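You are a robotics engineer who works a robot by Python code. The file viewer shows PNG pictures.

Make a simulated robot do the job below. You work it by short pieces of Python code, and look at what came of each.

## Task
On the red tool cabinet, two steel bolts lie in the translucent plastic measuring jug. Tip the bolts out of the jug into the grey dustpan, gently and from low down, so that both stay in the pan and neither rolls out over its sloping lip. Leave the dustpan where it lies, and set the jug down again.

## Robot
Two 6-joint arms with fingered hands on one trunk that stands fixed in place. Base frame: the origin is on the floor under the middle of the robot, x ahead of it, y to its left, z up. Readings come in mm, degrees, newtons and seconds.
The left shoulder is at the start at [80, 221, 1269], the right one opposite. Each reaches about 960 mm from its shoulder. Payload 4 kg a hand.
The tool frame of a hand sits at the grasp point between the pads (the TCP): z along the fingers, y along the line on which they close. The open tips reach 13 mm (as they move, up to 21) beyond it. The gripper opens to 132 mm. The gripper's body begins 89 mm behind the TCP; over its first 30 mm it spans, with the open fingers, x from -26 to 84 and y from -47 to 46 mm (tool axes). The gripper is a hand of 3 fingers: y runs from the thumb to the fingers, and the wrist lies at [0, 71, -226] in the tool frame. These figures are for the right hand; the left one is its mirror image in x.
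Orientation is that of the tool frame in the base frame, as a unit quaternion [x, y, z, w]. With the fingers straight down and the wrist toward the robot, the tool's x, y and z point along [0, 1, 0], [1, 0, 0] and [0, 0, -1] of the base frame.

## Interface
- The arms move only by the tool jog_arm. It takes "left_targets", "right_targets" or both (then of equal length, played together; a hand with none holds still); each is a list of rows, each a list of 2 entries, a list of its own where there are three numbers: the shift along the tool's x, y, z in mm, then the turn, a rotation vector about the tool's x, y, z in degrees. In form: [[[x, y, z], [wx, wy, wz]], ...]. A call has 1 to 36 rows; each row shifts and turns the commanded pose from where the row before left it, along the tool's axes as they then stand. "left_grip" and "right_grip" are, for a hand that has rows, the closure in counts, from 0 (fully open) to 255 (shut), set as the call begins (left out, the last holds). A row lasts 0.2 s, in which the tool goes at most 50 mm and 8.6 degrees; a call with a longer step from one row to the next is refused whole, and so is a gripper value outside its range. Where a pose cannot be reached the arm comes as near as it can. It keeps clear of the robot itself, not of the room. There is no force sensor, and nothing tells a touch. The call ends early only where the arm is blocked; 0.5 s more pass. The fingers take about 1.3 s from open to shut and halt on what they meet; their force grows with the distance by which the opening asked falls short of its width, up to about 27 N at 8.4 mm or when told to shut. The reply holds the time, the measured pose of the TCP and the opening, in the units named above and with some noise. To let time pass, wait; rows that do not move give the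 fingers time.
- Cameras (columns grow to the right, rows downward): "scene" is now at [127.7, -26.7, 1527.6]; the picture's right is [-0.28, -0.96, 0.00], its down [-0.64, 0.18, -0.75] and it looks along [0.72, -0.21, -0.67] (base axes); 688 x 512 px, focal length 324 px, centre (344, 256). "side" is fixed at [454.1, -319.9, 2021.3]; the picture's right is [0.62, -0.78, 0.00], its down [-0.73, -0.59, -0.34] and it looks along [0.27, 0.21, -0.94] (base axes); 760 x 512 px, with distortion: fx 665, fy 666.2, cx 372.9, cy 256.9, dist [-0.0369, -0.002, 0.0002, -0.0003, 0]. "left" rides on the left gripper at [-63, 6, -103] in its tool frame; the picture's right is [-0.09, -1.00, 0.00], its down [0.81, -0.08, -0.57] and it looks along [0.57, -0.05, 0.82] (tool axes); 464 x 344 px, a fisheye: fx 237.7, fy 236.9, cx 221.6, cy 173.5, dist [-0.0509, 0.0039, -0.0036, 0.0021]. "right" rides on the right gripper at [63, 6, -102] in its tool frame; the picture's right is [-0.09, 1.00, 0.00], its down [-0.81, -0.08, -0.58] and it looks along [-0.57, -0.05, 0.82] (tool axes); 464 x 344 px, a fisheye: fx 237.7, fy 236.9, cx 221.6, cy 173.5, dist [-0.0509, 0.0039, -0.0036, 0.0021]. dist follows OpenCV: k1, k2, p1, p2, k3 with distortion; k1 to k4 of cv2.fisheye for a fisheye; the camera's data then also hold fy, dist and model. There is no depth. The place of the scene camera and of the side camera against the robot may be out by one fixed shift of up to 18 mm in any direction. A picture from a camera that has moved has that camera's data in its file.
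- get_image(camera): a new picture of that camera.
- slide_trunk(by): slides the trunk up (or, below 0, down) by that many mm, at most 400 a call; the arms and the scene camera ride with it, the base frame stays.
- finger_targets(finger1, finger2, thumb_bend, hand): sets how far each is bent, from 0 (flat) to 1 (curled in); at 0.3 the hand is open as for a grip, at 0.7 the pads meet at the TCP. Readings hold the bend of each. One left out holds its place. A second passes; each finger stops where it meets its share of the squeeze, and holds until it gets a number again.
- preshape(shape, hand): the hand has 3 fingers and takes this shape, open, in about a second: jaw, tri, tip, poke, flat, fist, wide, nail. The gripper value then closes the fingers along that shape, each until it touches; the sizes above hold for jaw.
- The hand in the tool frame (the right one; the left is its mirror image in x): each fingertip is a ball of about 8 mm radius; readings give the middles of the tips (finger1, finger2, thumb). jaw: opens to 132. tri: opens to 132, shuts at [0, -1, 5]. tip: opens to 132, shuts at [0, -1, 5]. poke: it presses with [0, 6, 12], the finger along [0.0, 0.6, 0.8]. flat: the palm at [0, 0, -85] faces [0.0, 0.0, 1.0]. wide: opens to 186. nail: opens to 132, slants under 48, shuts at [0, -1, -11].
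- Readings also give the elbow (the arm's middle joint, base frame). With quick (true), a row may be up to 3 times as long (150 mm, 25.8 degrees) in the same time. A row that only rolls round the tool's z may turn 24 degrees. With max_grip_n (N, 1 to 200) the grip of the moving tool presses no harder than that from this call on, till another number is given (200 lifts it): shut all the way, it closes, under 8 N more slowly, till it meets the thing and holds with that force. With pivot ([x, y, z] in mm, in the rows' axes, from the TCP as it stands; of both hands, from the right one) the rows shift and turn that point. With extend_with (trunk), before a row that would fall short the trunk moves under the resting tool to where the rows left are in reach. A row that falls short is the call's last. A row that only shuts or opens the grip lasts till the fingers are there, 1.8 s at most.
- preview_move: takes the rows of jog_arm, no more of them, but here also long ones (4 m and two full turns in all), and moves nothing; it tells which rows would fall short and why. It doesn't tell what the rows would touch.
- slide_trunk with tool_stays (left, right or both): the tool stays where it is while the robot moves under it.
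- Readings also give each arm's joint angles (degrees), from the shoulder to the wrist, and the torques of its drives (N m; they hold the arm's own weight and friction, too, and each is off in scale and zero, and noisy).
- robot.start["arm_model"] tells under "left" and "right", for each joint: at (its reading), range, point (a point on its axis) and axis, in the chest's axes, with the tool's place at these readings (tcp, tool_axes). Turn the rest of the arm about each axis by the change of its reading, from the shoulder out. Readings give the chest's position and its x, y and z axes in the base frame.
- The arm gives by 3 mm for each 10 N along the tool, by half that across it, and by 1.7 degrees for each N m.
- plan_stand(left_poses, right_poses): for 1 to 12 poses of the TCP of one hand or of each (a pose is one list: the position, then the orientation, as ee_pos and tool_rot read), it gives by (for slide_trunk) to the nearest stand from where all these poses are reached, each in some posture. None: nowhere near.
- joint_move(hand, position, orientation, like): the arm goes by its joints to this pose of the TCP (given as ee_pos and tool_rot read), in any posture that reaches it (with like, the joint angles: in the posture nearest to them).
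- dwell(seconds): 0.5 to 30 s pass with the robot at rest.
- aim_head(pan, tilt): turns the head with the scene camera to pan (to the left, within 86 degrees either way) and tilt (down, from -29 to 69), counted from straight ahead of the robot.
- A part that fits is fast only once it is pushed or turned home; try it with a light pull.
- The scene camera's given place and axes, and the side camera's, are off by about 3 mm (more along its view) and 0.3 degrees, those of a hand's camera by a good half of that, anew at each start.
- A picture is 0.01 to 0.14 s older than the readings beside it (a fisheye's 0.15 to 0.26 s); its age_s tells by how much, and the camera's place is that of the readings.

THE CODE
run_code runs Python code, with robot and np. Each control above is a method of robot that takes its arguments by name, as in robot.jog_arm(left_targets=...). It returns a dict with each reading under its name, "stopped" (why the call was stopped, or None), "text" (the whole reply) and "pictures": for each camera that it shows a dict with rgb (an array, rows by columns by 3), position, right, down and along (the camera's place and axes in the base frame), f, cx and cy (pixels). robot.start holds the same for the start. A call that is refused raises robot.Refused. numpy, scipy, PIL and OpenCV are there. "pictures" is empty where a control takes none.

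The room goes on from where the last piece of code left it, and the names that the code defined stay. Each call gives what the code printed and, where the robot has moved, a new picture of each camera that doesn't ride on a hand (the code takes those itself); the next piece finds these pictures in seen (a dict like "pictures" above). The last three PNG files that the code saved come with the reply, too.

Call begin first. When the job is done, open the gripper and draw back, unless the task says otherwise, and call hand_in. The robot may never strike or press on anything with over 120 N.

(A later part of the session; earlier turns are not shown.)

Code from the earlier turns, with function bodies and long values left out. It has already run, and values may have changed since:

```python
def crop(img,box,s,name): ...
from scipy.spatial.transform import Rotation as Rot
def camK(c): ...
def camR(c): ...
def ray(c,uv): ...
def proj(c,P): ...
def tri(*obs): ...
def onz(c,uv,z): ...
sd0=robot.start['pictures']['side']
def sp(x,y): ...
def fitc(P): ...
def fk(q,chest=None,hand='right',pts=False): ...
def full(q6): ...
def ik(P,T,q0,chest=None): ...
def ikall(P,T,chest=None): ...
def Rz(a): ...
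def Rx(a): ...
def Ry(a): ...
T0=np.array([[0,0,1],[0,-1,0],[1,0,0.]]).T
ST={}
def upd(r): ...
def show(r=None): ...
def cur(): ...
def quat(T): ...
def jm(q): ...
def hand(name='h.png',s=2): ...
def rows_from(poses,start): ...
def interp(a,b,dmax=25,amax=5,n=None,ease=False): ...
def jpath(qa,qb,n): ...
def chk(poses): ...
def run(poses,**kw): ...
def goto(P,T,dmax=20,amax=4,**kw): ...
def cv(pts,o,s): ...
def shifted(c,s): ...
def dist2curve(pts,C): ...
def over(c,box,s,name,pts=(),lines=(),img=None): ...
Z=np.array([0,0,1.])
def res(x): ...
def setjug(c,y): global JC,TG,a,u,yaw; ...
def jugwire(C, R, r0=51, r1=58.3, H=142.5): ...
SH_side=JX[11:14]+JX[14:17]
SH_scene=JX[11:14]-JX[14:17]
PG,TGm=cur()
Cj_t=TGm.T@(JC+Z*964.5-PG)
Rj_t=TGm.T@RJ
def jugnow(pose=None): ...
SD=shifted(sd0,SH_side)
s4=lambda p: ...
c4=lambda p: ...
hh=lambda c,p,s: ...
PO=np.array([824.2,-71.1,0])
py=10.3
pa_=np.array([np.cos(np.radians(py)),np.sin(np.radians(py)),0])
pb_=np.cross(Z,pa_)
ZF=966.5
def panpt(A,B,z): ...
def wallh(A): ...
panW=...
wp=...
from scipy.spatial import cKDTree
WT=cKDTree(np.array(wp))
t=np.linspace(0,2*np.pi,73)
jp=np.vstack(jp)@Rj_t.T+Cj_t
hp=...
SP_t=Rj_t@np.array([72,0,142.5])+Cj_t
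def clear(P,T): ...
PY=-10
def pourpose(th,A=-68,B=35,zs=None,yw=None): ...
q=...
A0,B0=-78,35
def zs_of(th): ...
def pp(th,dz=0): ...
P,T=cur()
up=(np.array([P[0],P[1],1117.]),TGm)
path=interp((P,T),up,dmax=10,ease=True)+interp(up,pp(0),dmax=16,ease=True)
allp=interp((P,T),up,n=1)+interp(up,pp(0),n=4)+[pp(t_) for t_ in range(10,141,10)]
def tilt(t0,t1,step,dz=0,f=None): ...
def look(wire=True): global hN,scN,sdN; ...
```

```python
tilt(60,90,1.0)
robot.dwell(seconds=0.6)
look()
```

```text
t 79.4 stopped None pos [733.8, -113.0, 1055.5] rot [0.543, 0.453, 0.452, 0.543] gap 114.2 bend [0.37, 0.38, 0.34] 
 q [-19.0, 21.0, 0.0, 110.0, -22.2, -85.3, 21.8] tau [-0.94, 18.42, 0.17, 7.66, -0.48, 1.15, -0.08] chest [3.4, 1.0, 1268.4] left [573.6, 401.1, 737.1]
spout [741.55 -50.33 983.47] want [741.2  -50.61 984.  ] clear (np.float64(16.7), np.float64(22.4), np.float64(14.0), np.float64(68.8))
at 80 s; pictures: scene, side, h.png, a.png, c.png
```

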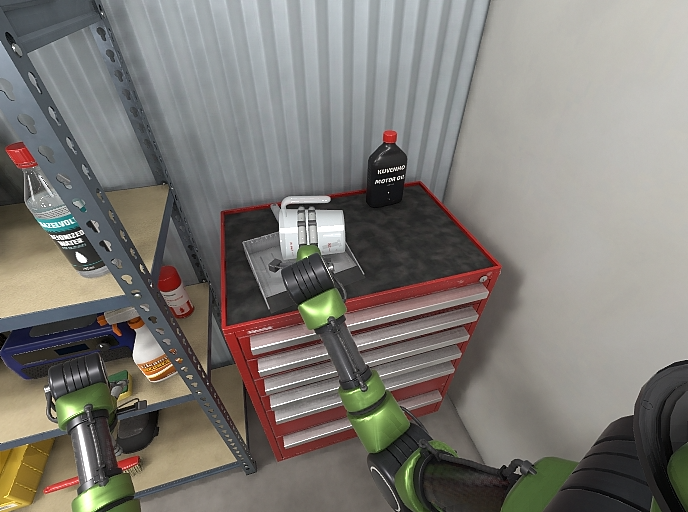

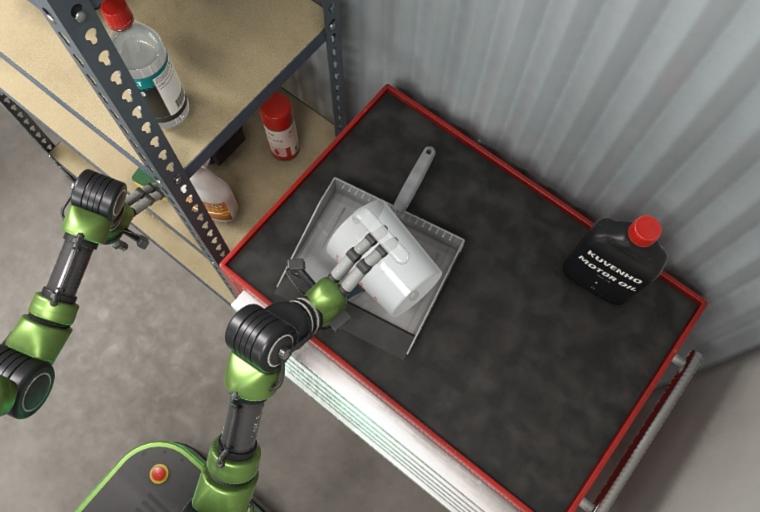

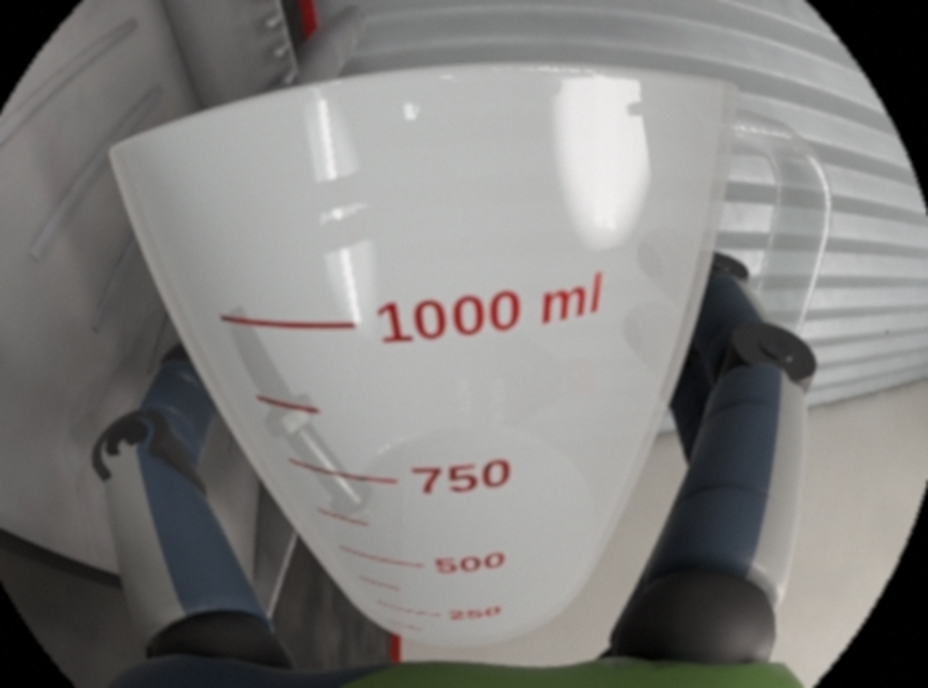

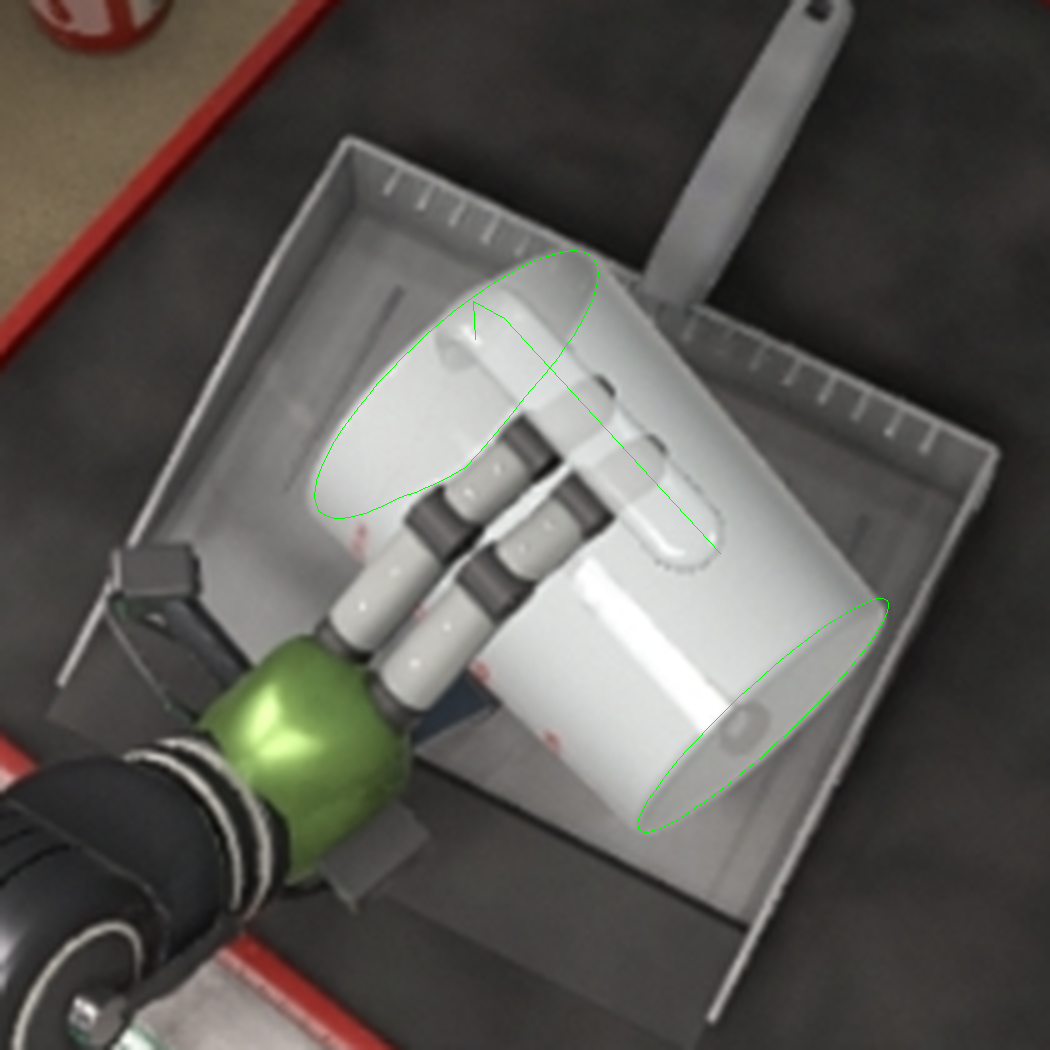

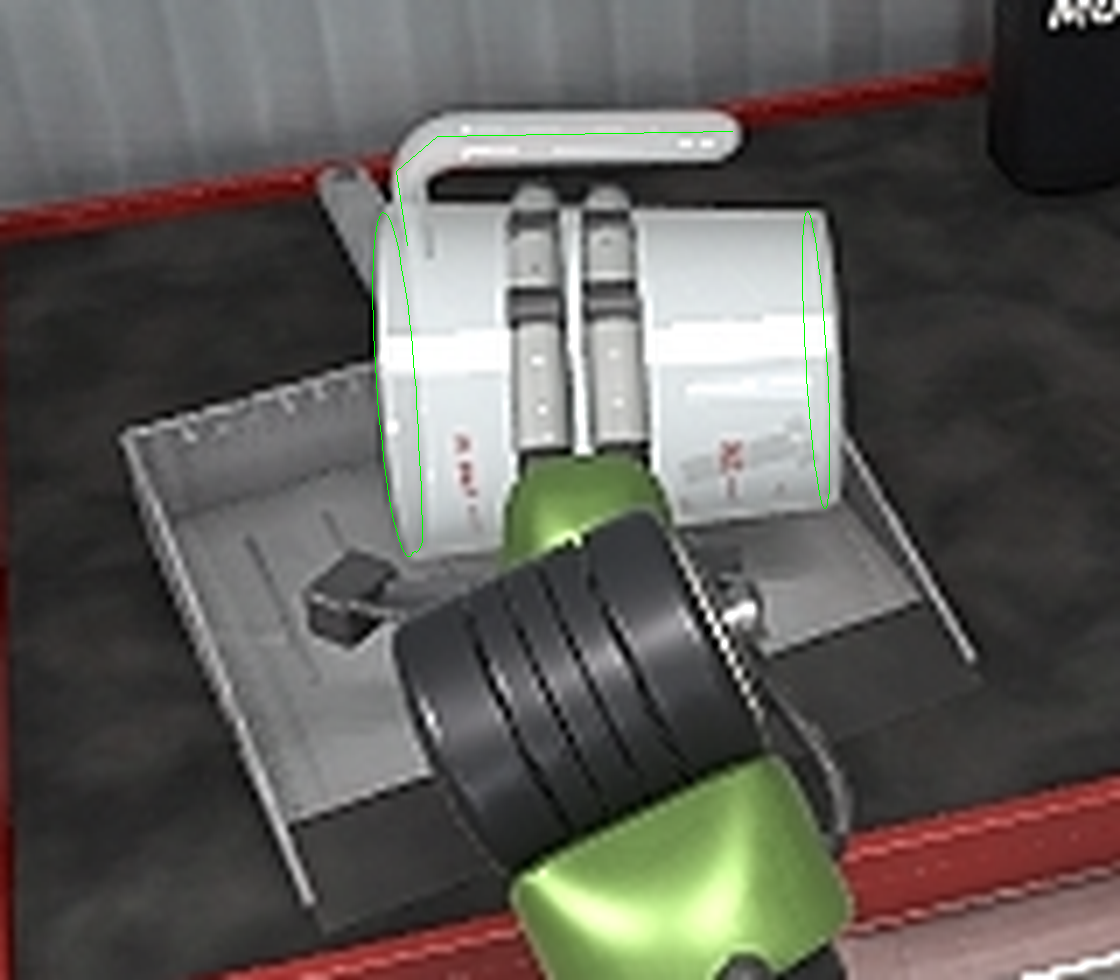

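```python
tilt(90,102,0.5)
robot.dwell(seconds=1.0)
look(False)
```

```text
t 85.0 stopped None pos [737.1, -96.3, 1062.4] rot [0.491, 0.508, 0.399, 0.585] gap 114.2 bend [0.37, 0.38, 0.34] 
 q [-22.1, 23.1, 0.0, 107.3, -31.3, -87.7, 15.3] tau [-0.92, 18.92, 0.24, 7.53, -0.57, 1.11, 0.02] chest [3.5, 1.2, 1268.4] left [573.6, 401.1, 737.1]
spout [741.71 -49.16 979.14] want [741.2  -50.61 976.8 ] clear (np.float64(12.3), np.float64(25.0), np.float64(20.4), np.float64(54.4))
at 86 s; pictures: scene, side, h.png, a.png, c.png
```

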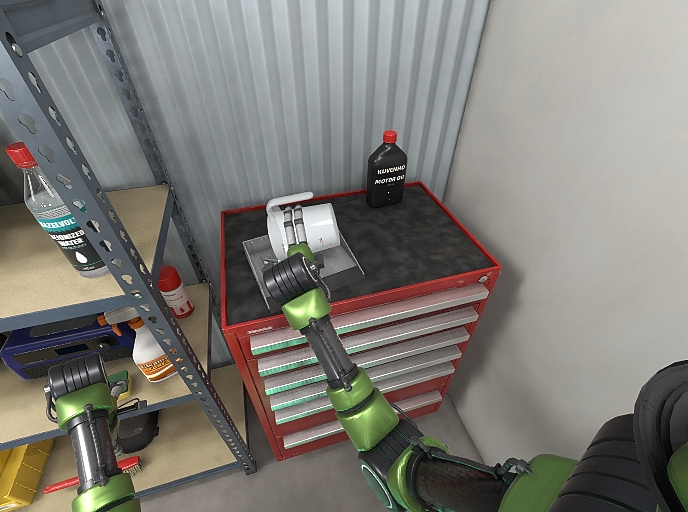

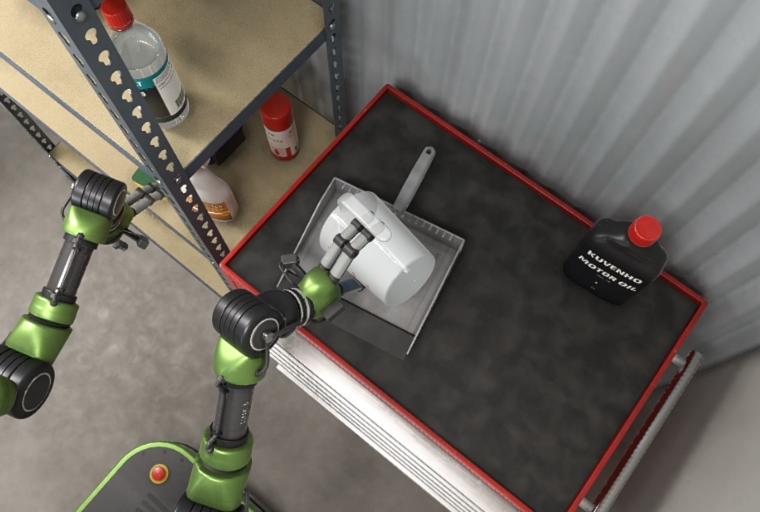

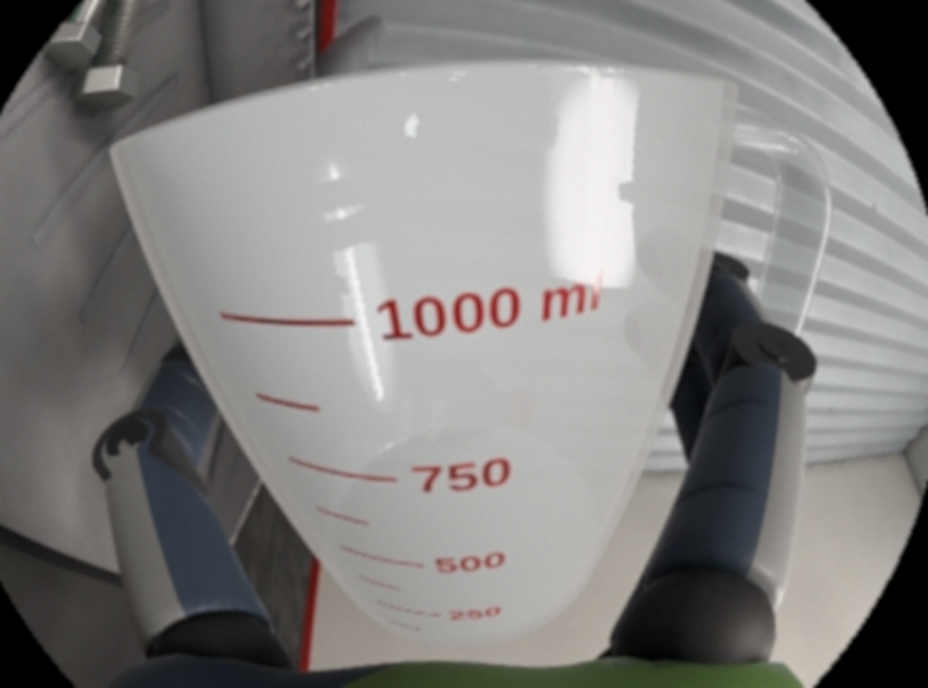

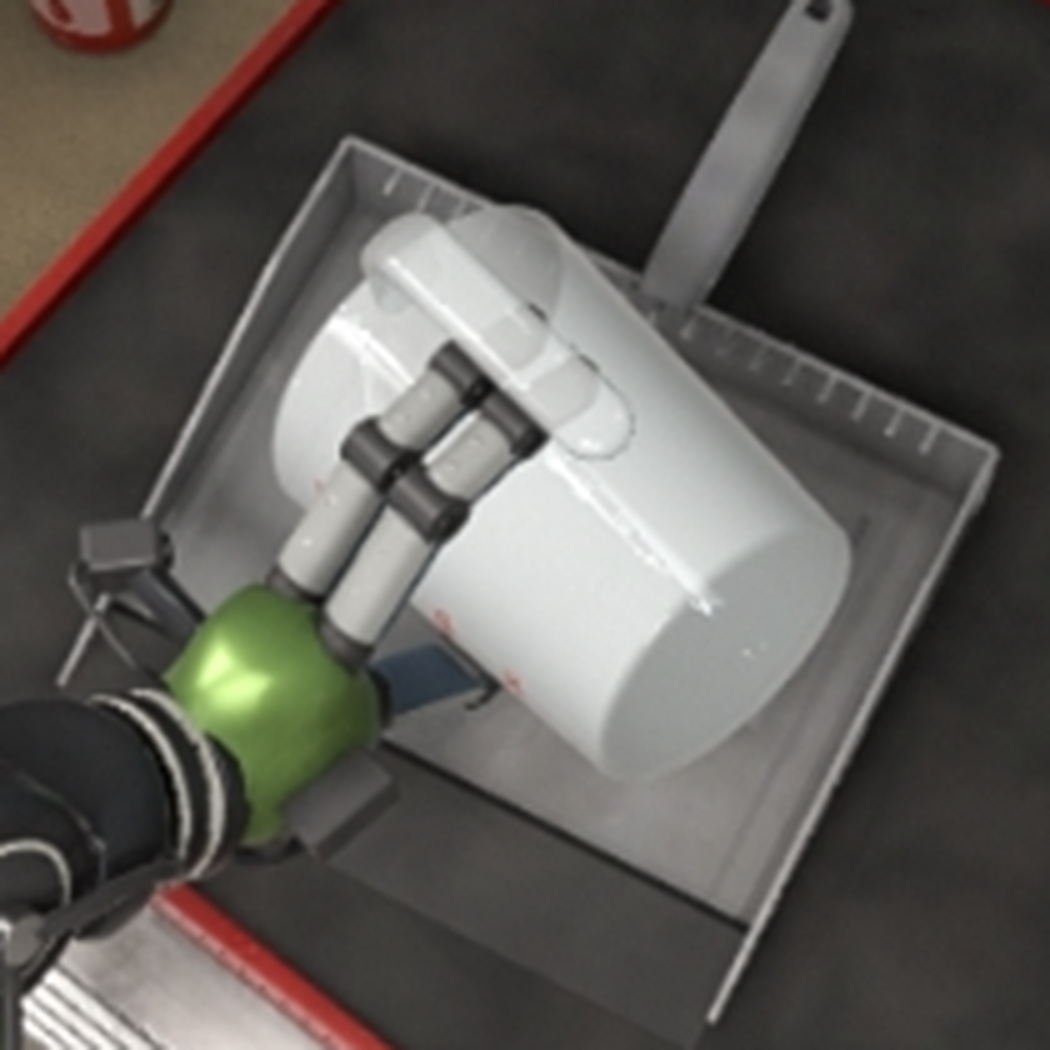

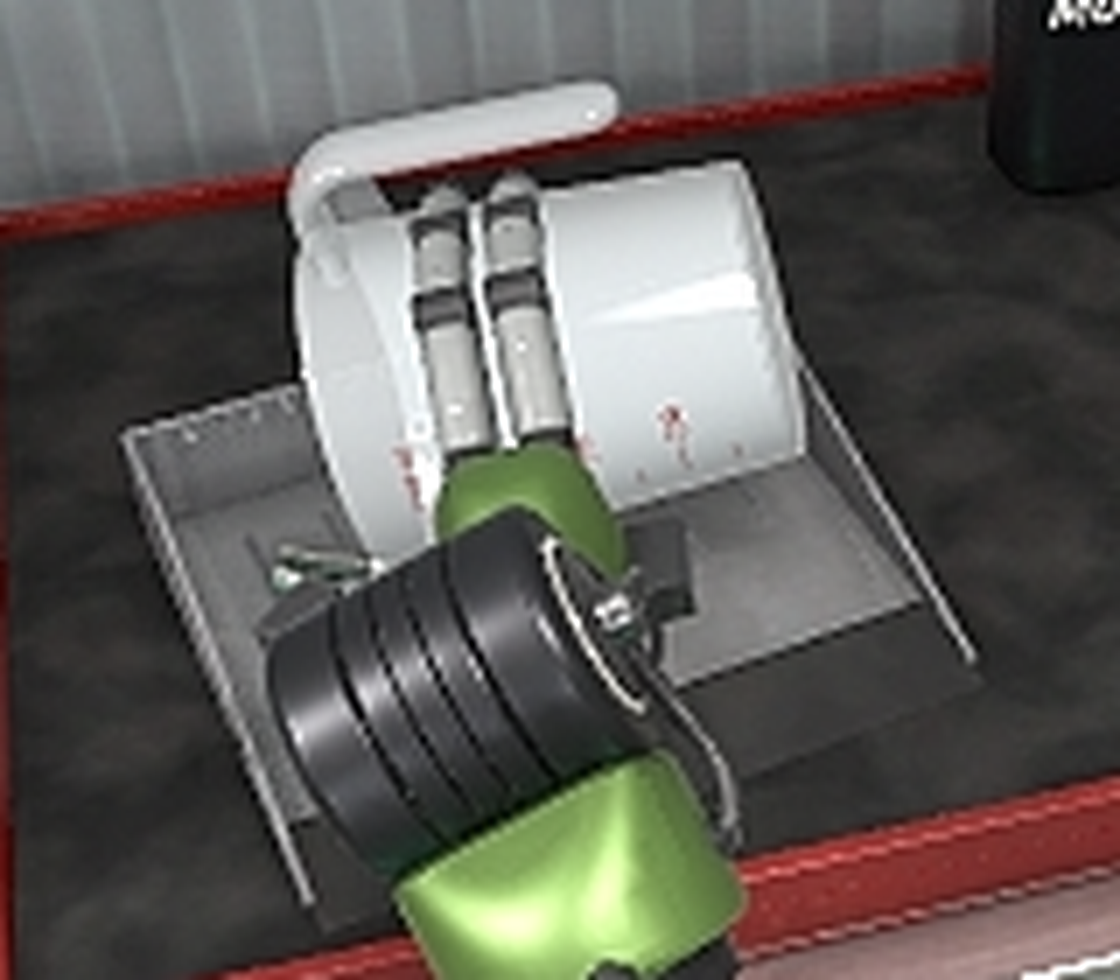

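```python
P,T=cur()
goto(P+Z*28,T,dmax=6)
def pp2(th,dz=0): return pp(th,np.interp(th,[0,40,102],[0,15,30]))
tilt(102,0,3.0,f=pp2)
robot.dwell(seconds=0.6)
look(True)
```

```text
t 87.8 stopped None pos [736.0, -97.7, 1088.7] rot [0.491, 0.508, 0.398, 0.586] gap 114.0 bend [0.37, 0.38, 0.34] 
 q [-22.1, 25.6, 0.0, 108.8, -31.2, -91.1, 13.2] tau [-1.03, 19.3, 0.3, 7.53, -0.51, 1.04, -0.01] chest [3.5, 1.1, 1268.4] left [573.6, 401.1, 737.1]
t 95.1 stopped None pos [732.3, -122.8, 1117.5] rot [0.705, -0.06, 0.704, 0.063] gap 114.0 bend [0.37, 0.38, 0.34] 
 q [-9.3, 16.1, 0.0, 115.7, 29.4, -45.8, 68.2] tau [-0.06, 16.77, 0.21, 7.58, 0.27, 1.28, -0.38] chest [3.3, 0.9, 1268.4] left [573.6, 401.0, 737.2]
spout [ 741.33  -51.04 1180.31] want [ 741.2   -50.61 1180.  ] clear (np.float64(71.3), np.float64(55.1), np.float64(120.9), np.float64(114.1))
at 96 s; pictures: scene, side, h.png, a.png, c.png
```

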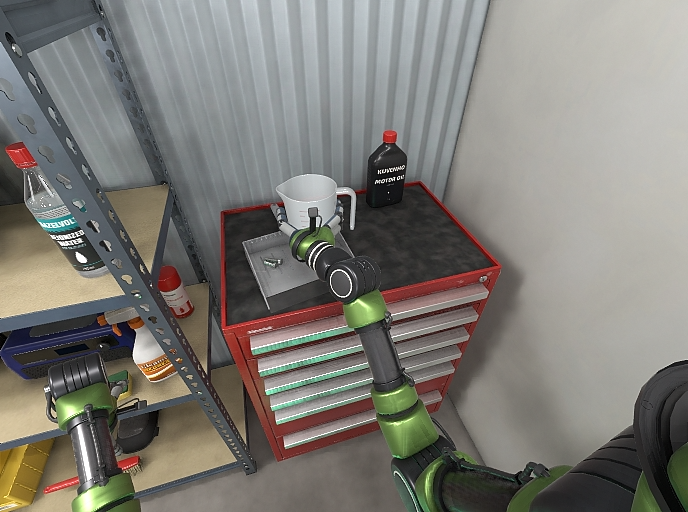

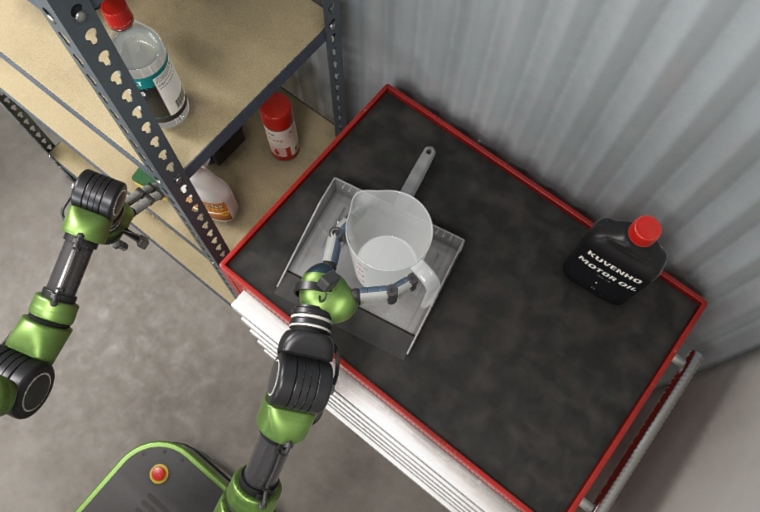

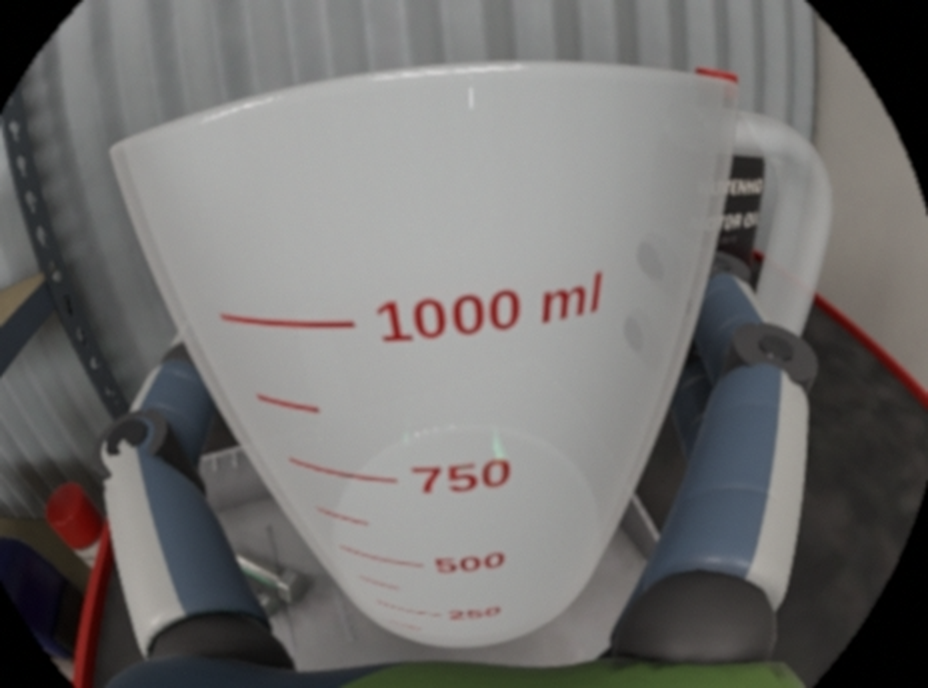

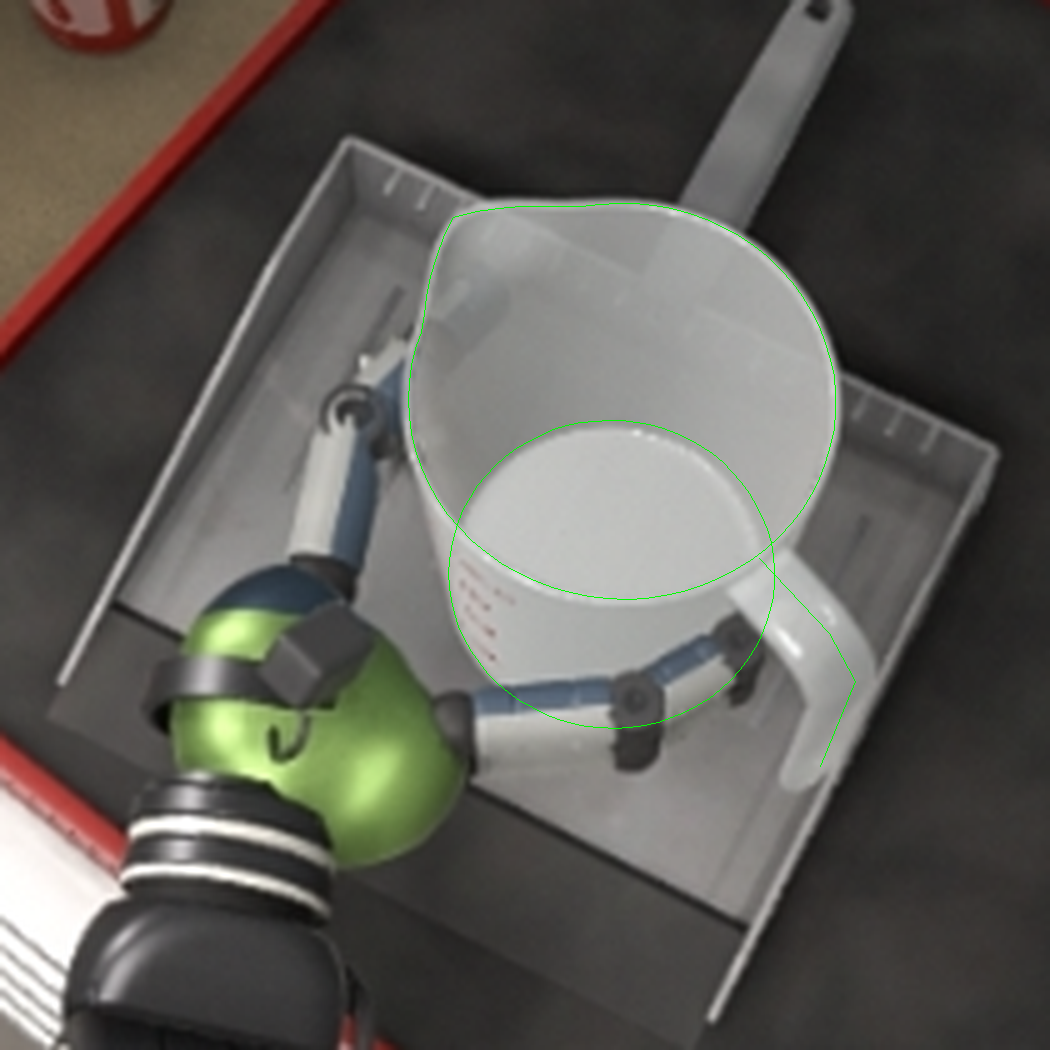

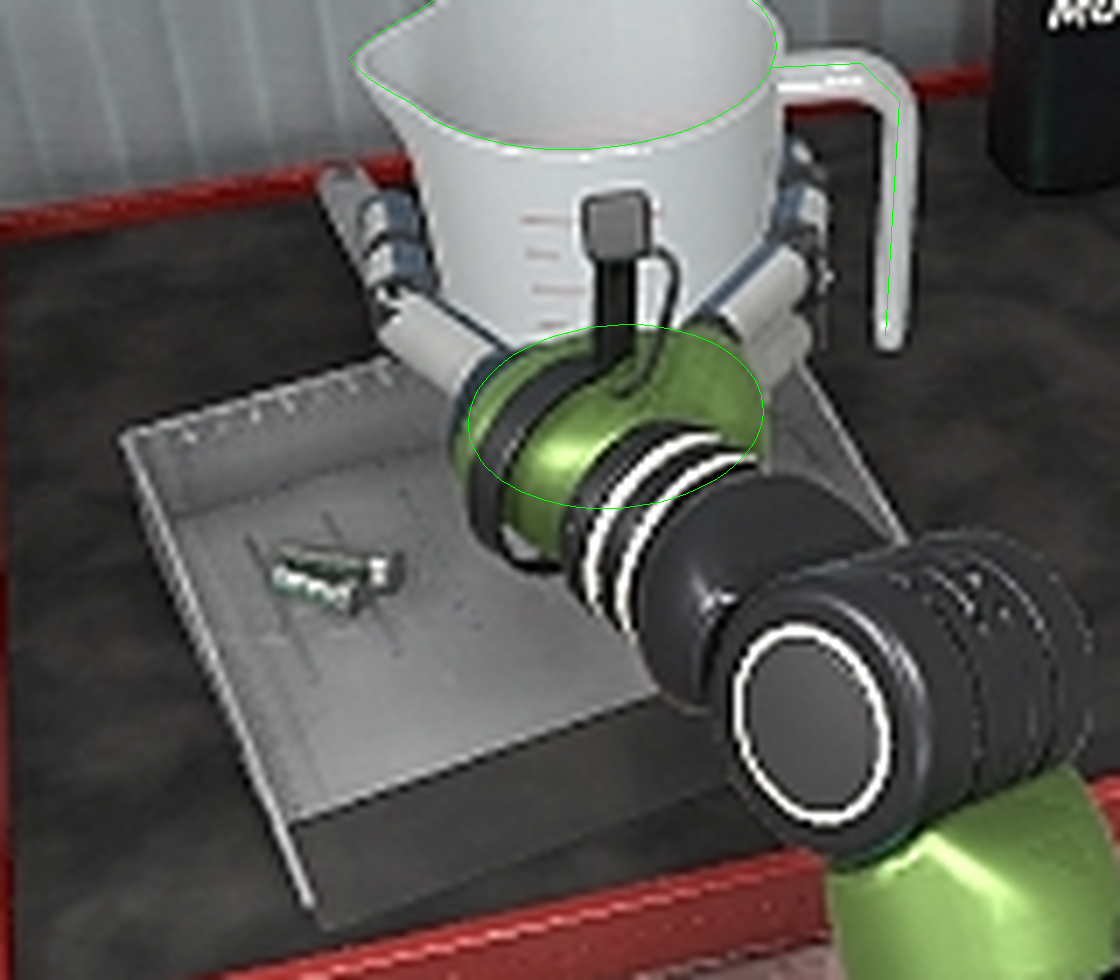

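```python
TP=Rz(3.0)@TGm
PP=np.array([697.5,-365,964.5])-TP@Cj_t; print(PP)
goto([PP[0],PP[1],1117],TP,dmax=18)
goto(PP+Z*8,TP,dmax=9)
show(robot.dwell(seconds=0.5))
goto(PP+Z*(-1.0),TP,dmax=1.5)
show(robot.dwell(seconds=0.6))
hand('h.png',s=2)
sd=robot.get_image(camera='side')['pictures']['side']
over(shifted(sd,SH_side),(400,310,600,512),5,'a.png',lines=jugwire(*jugnow()))
```

```text
[ 701.85 -363.97 1044.  ]
t 101.1 stopped None pos [702.2, -362.3, 1116.1] rot [0.702, 0.086, 0.702, -0.088] gap 114.0 bend [0.37, 0.38, 0.34] 
 q [32.4, 25.4, 0.0, 100.8, 88.1, -87.0, 36.2] tau [-0.9, 18.21, 0.08, 7.58, 1.02, 0.86, -0.32] chest [2.8, -1.2, 1268.3] left [573.3, 400.8, 737.9]
t 103.5 stopped None pos [702.2, -363.8, 1052.9] rot [0.701, 0.09, 0.703, -0.084] gap 114.0 bend [0.37, 0.38, 0.34] 
 q [32.6, 21.5, 0.0, 95.3, 88.5, -87.0, 26.3] tau [-0.48, 17.42, 0.2, 7.62, 1.2, 0.59, -0.38] chest [2.7, -1.2, 1268.3] left [573.3, 400.8, 737.8]
t 104.0 stopped None pos [702.2, -363.9, 1052.4] rot [0.701, 0.09, 0.703, -0.084] gap 114.0 bend [0.37, 0.38, 0.34] 
 q [32.6, 21.5, 0.0, 95.2, 88.5, -87.0, 26.3] tau [-0.54, 18.56, 0.25, 7.65, 1.21, 0.59, -0.4] chest [2.7, -1.2, 1268.3] left [573.3, 400.8, 737.9]
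t 106.0 stopped None pos [700.7, -364.4, 1043.9] rot [0.699, 0.086, 0.704, -0.088] gap 114.0 bend [0.37, 0.38, 0.34] 
 q [32.6, 20.9, 0.0, 94.3, 89.0, -86.8, 24.9] tau [-0.3, 17.14, 0.27, 7.06, 0.94, 0.44, -0.26] chest [2.5, -1.0, 1268.3] left [573.2, 400.9, 737.9]
t 106.6 stopped None pos [700.8, -364.4, 1043.9] rot [0.699, 0.086, 0.704, -0.087] gap 114.0 bend [0.37, 0.38, 0.34] 
 q [32.6, 20.9, 0.0, 94.3, 89.0, -86.9, 24.9] tau [-0.21, 16.97, 0.15, 7.16, 0.91, 0.51, -0.15] chest [2.4, -1.0, 1268.3] left [573.2, 400.9, 737.8]
at 107 s; pictures: scene, side, h.png, a.png
```

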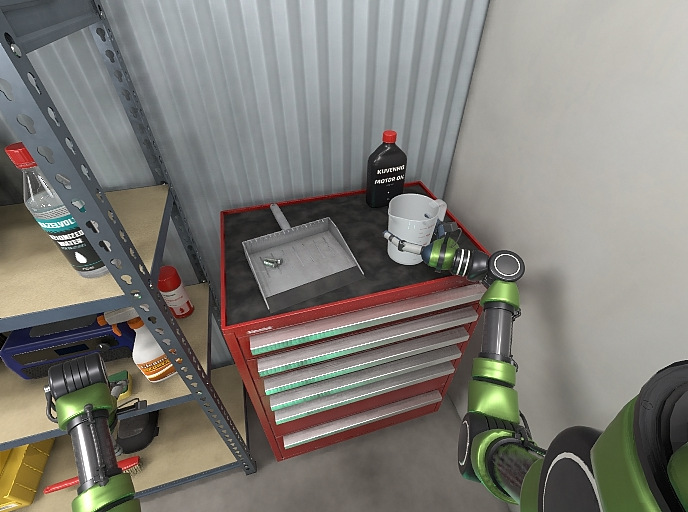

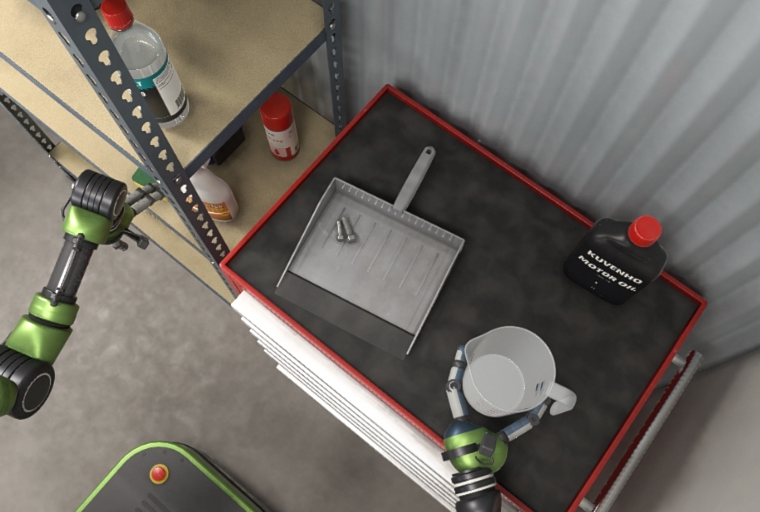

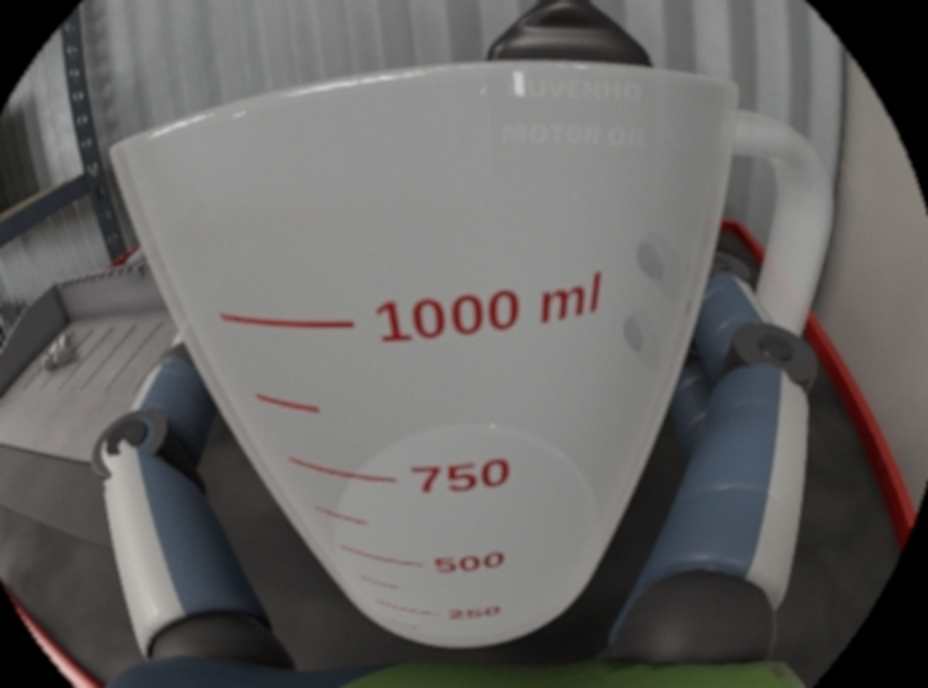

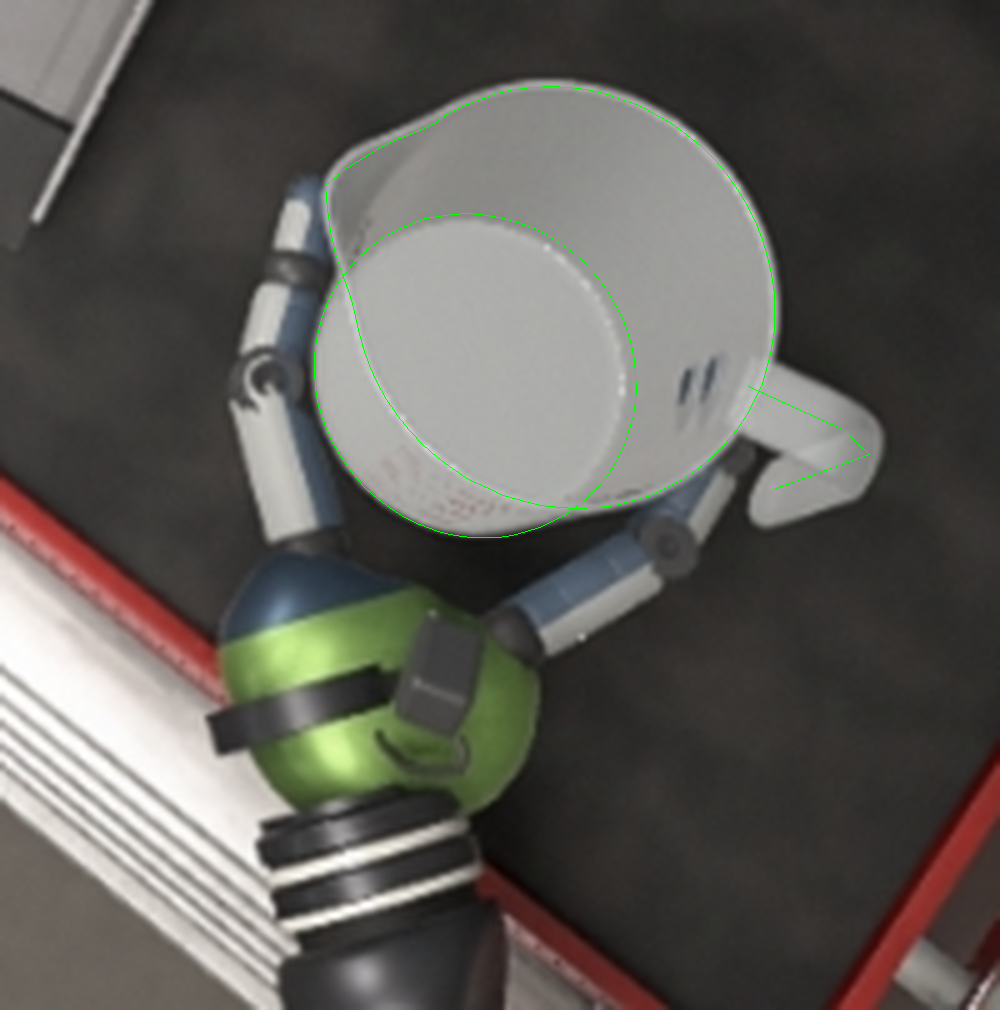

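```python
show(robot.jog_arm(right_targets=[[[0,0,0],[0,0,0]]],right_grip=8))
show(robot.dwell(seconds=0.7)); print(ST['right_fingertips'])
hand('h.png',s=2)
sd=robot.get_image(camera='side')['pictures']['side']
over(shifted(sd,SH_side),(400,310,600,512),5,'a.png',lines=jugwire(*jugnow()))
```

```text
t 107.9 stopped None pos [701.5, -364.6, 1042.4] rot [0.699, 0.086, 0.704, -0.088] gap 128.0 bend [0.32, 0.31, 0.31] 
 q [32.6, 20.9, 0.0, 94.2, 89.0, -86.8, 24.8] tau [-0.5, 16.77, 0.31, 7.22, 0.9, 0.44, -0.19] chest [2.4, -1.0, 1268.3] left [573.2, 400.9, 737.9]
t 108.6 stopped None pos [701.5, -364.6, 1042.4] rot [0.699, 0.086, 0.704, -0.088] gap 127.1 bend [0.32, 0.31, 0.32] 
 q [32.6, 20.9, 0.0, 94.2, 89.0, -86.8, 24.8] tau [-0.55, 16.94, 0.23, 7.26, 0.96, 0.4, -0.19] chest [2.5, -1.1, 1268.3] left [573.2, 400.8, 737.9]
[[12.6, 71.7, 4.9], [-12.3, 71.6, 4.7], [-0.1, -73.4, 4.2]]
at 109 s; pictures: scene, side, h.png, a.png
```

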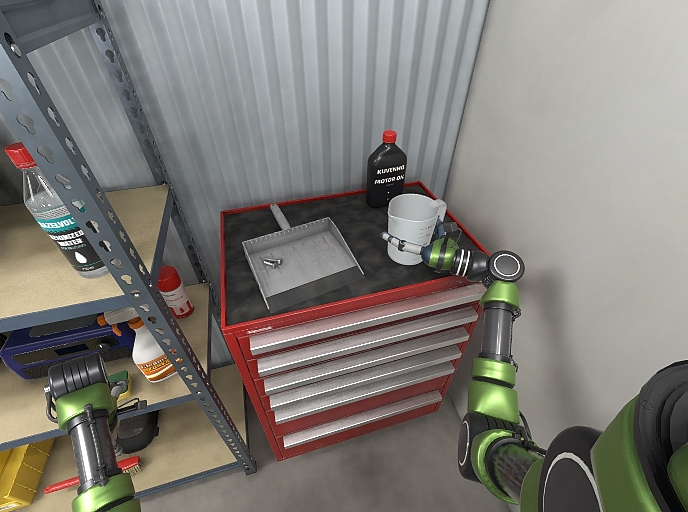

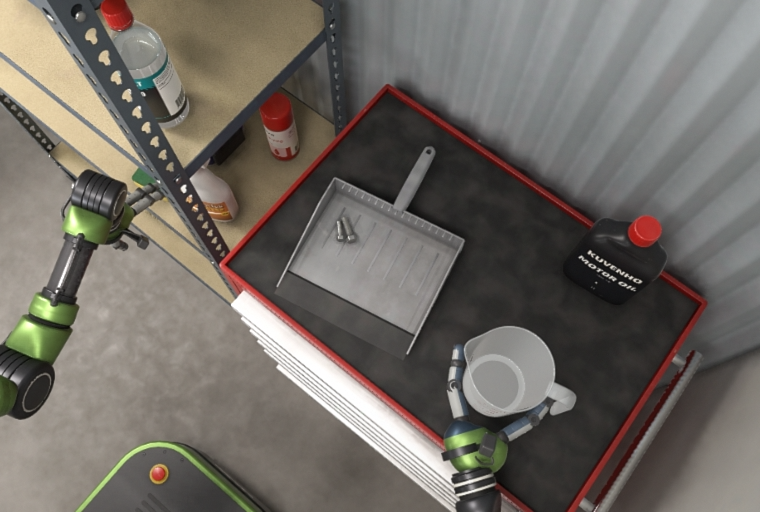

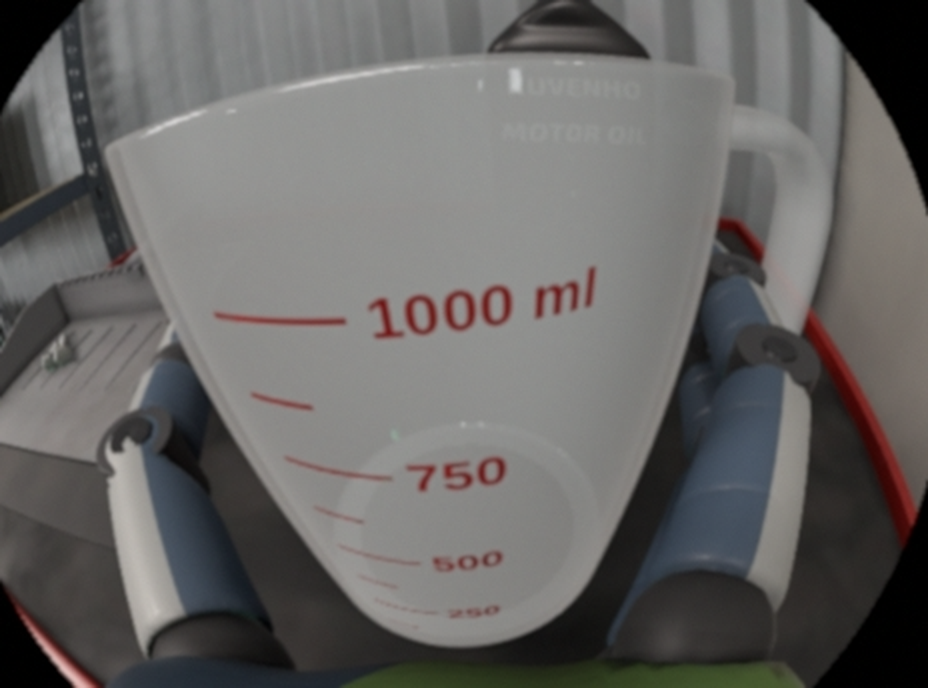

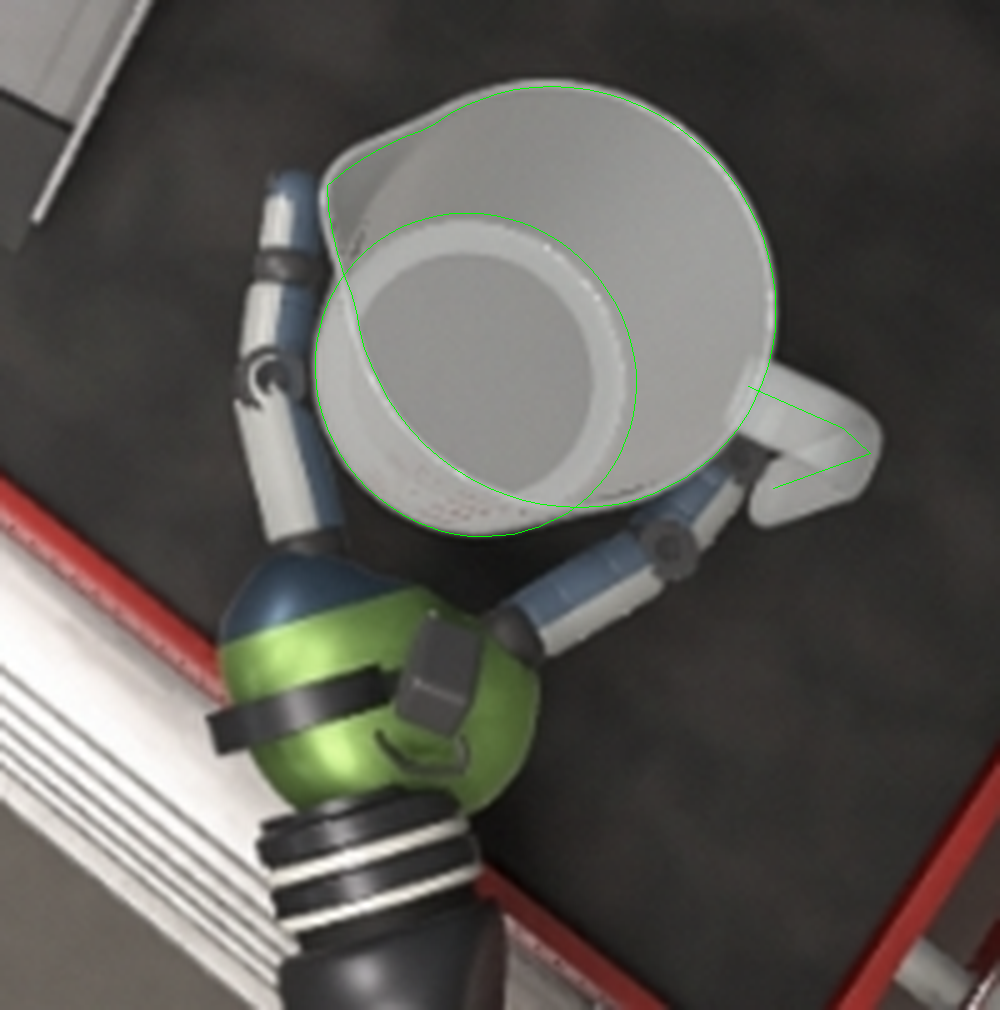

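```python
P,T=cur()
goto(P-T[:,2]*90-T[:,1]*0.5,T,dmax=10)
P,T=cur()
goto(P-T[:,2]*75+Z*60,T,dmax=15,right_grip=0)
show(robot.dwell(seconds=2))
hand('h.png',s=2)
sd=robot.get_image(camera='side')['pictures']['side']
im=np.hstack([sd0['rgb'][120:440,250:690],sd['rgb'][120:440,250:690]]); crop(im,(0,0,880,320),1.8,'a.png')
crop(sd['rgb'],(265,150,475,360),5,'b.png')
```

```text
t 112.0 stopped None pos [613.5, -385.8, 1042.8] rot [0.699, 0.086, 0.704, -0.088] gap 127.1 bend [0.32, 0.31, 0.32] 
 q [41.1, 12.7, 0.0, 105.9, 92.9, -94.4, 28.4] tau [-0.18, 13.3, 0.22, 7.24, 0.96, 0.39, -0.24] chest [3.4, -0.5, 1268.8] left [573.3, 400.8, 737.9]
t 114.3 stopped None pos [541.1, -402.5, 1103.0] rot [0.699, 0.086, 0.704, -0.088] gap 131.5 bend [0.3, 0.3, 0.3] 
 q [50.0, 11.9, 0.0, 118.4, 99.5, -100.4, 41.0] tau [-0.04, 13.17, 0.28, 6.31, 0.88, 0.55, -0.16] chest [3.2, -0.6, 1268.8] left [573.2, 400.8, 737.9]
t 116.3 stopped None pos [541.1, -402.6, 1102.9] rot [0.699, 0.086, 0.704, -0.088] gap 131.5 bend [0.3, 0.3, 0.3] 
 q [50.0, 11.9, 0.0, 118.3, 99.5, -100.4, 40.9] tau [-0.49, 12.82, 0.32, 6.2, 0.82, 0.63, -0.21] chest [3.2, -0.5, 1268.8] left [573.2, 400.8, 737.9]
at 116 s; pictures: scene, side, h.png, a.png, b.png
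```

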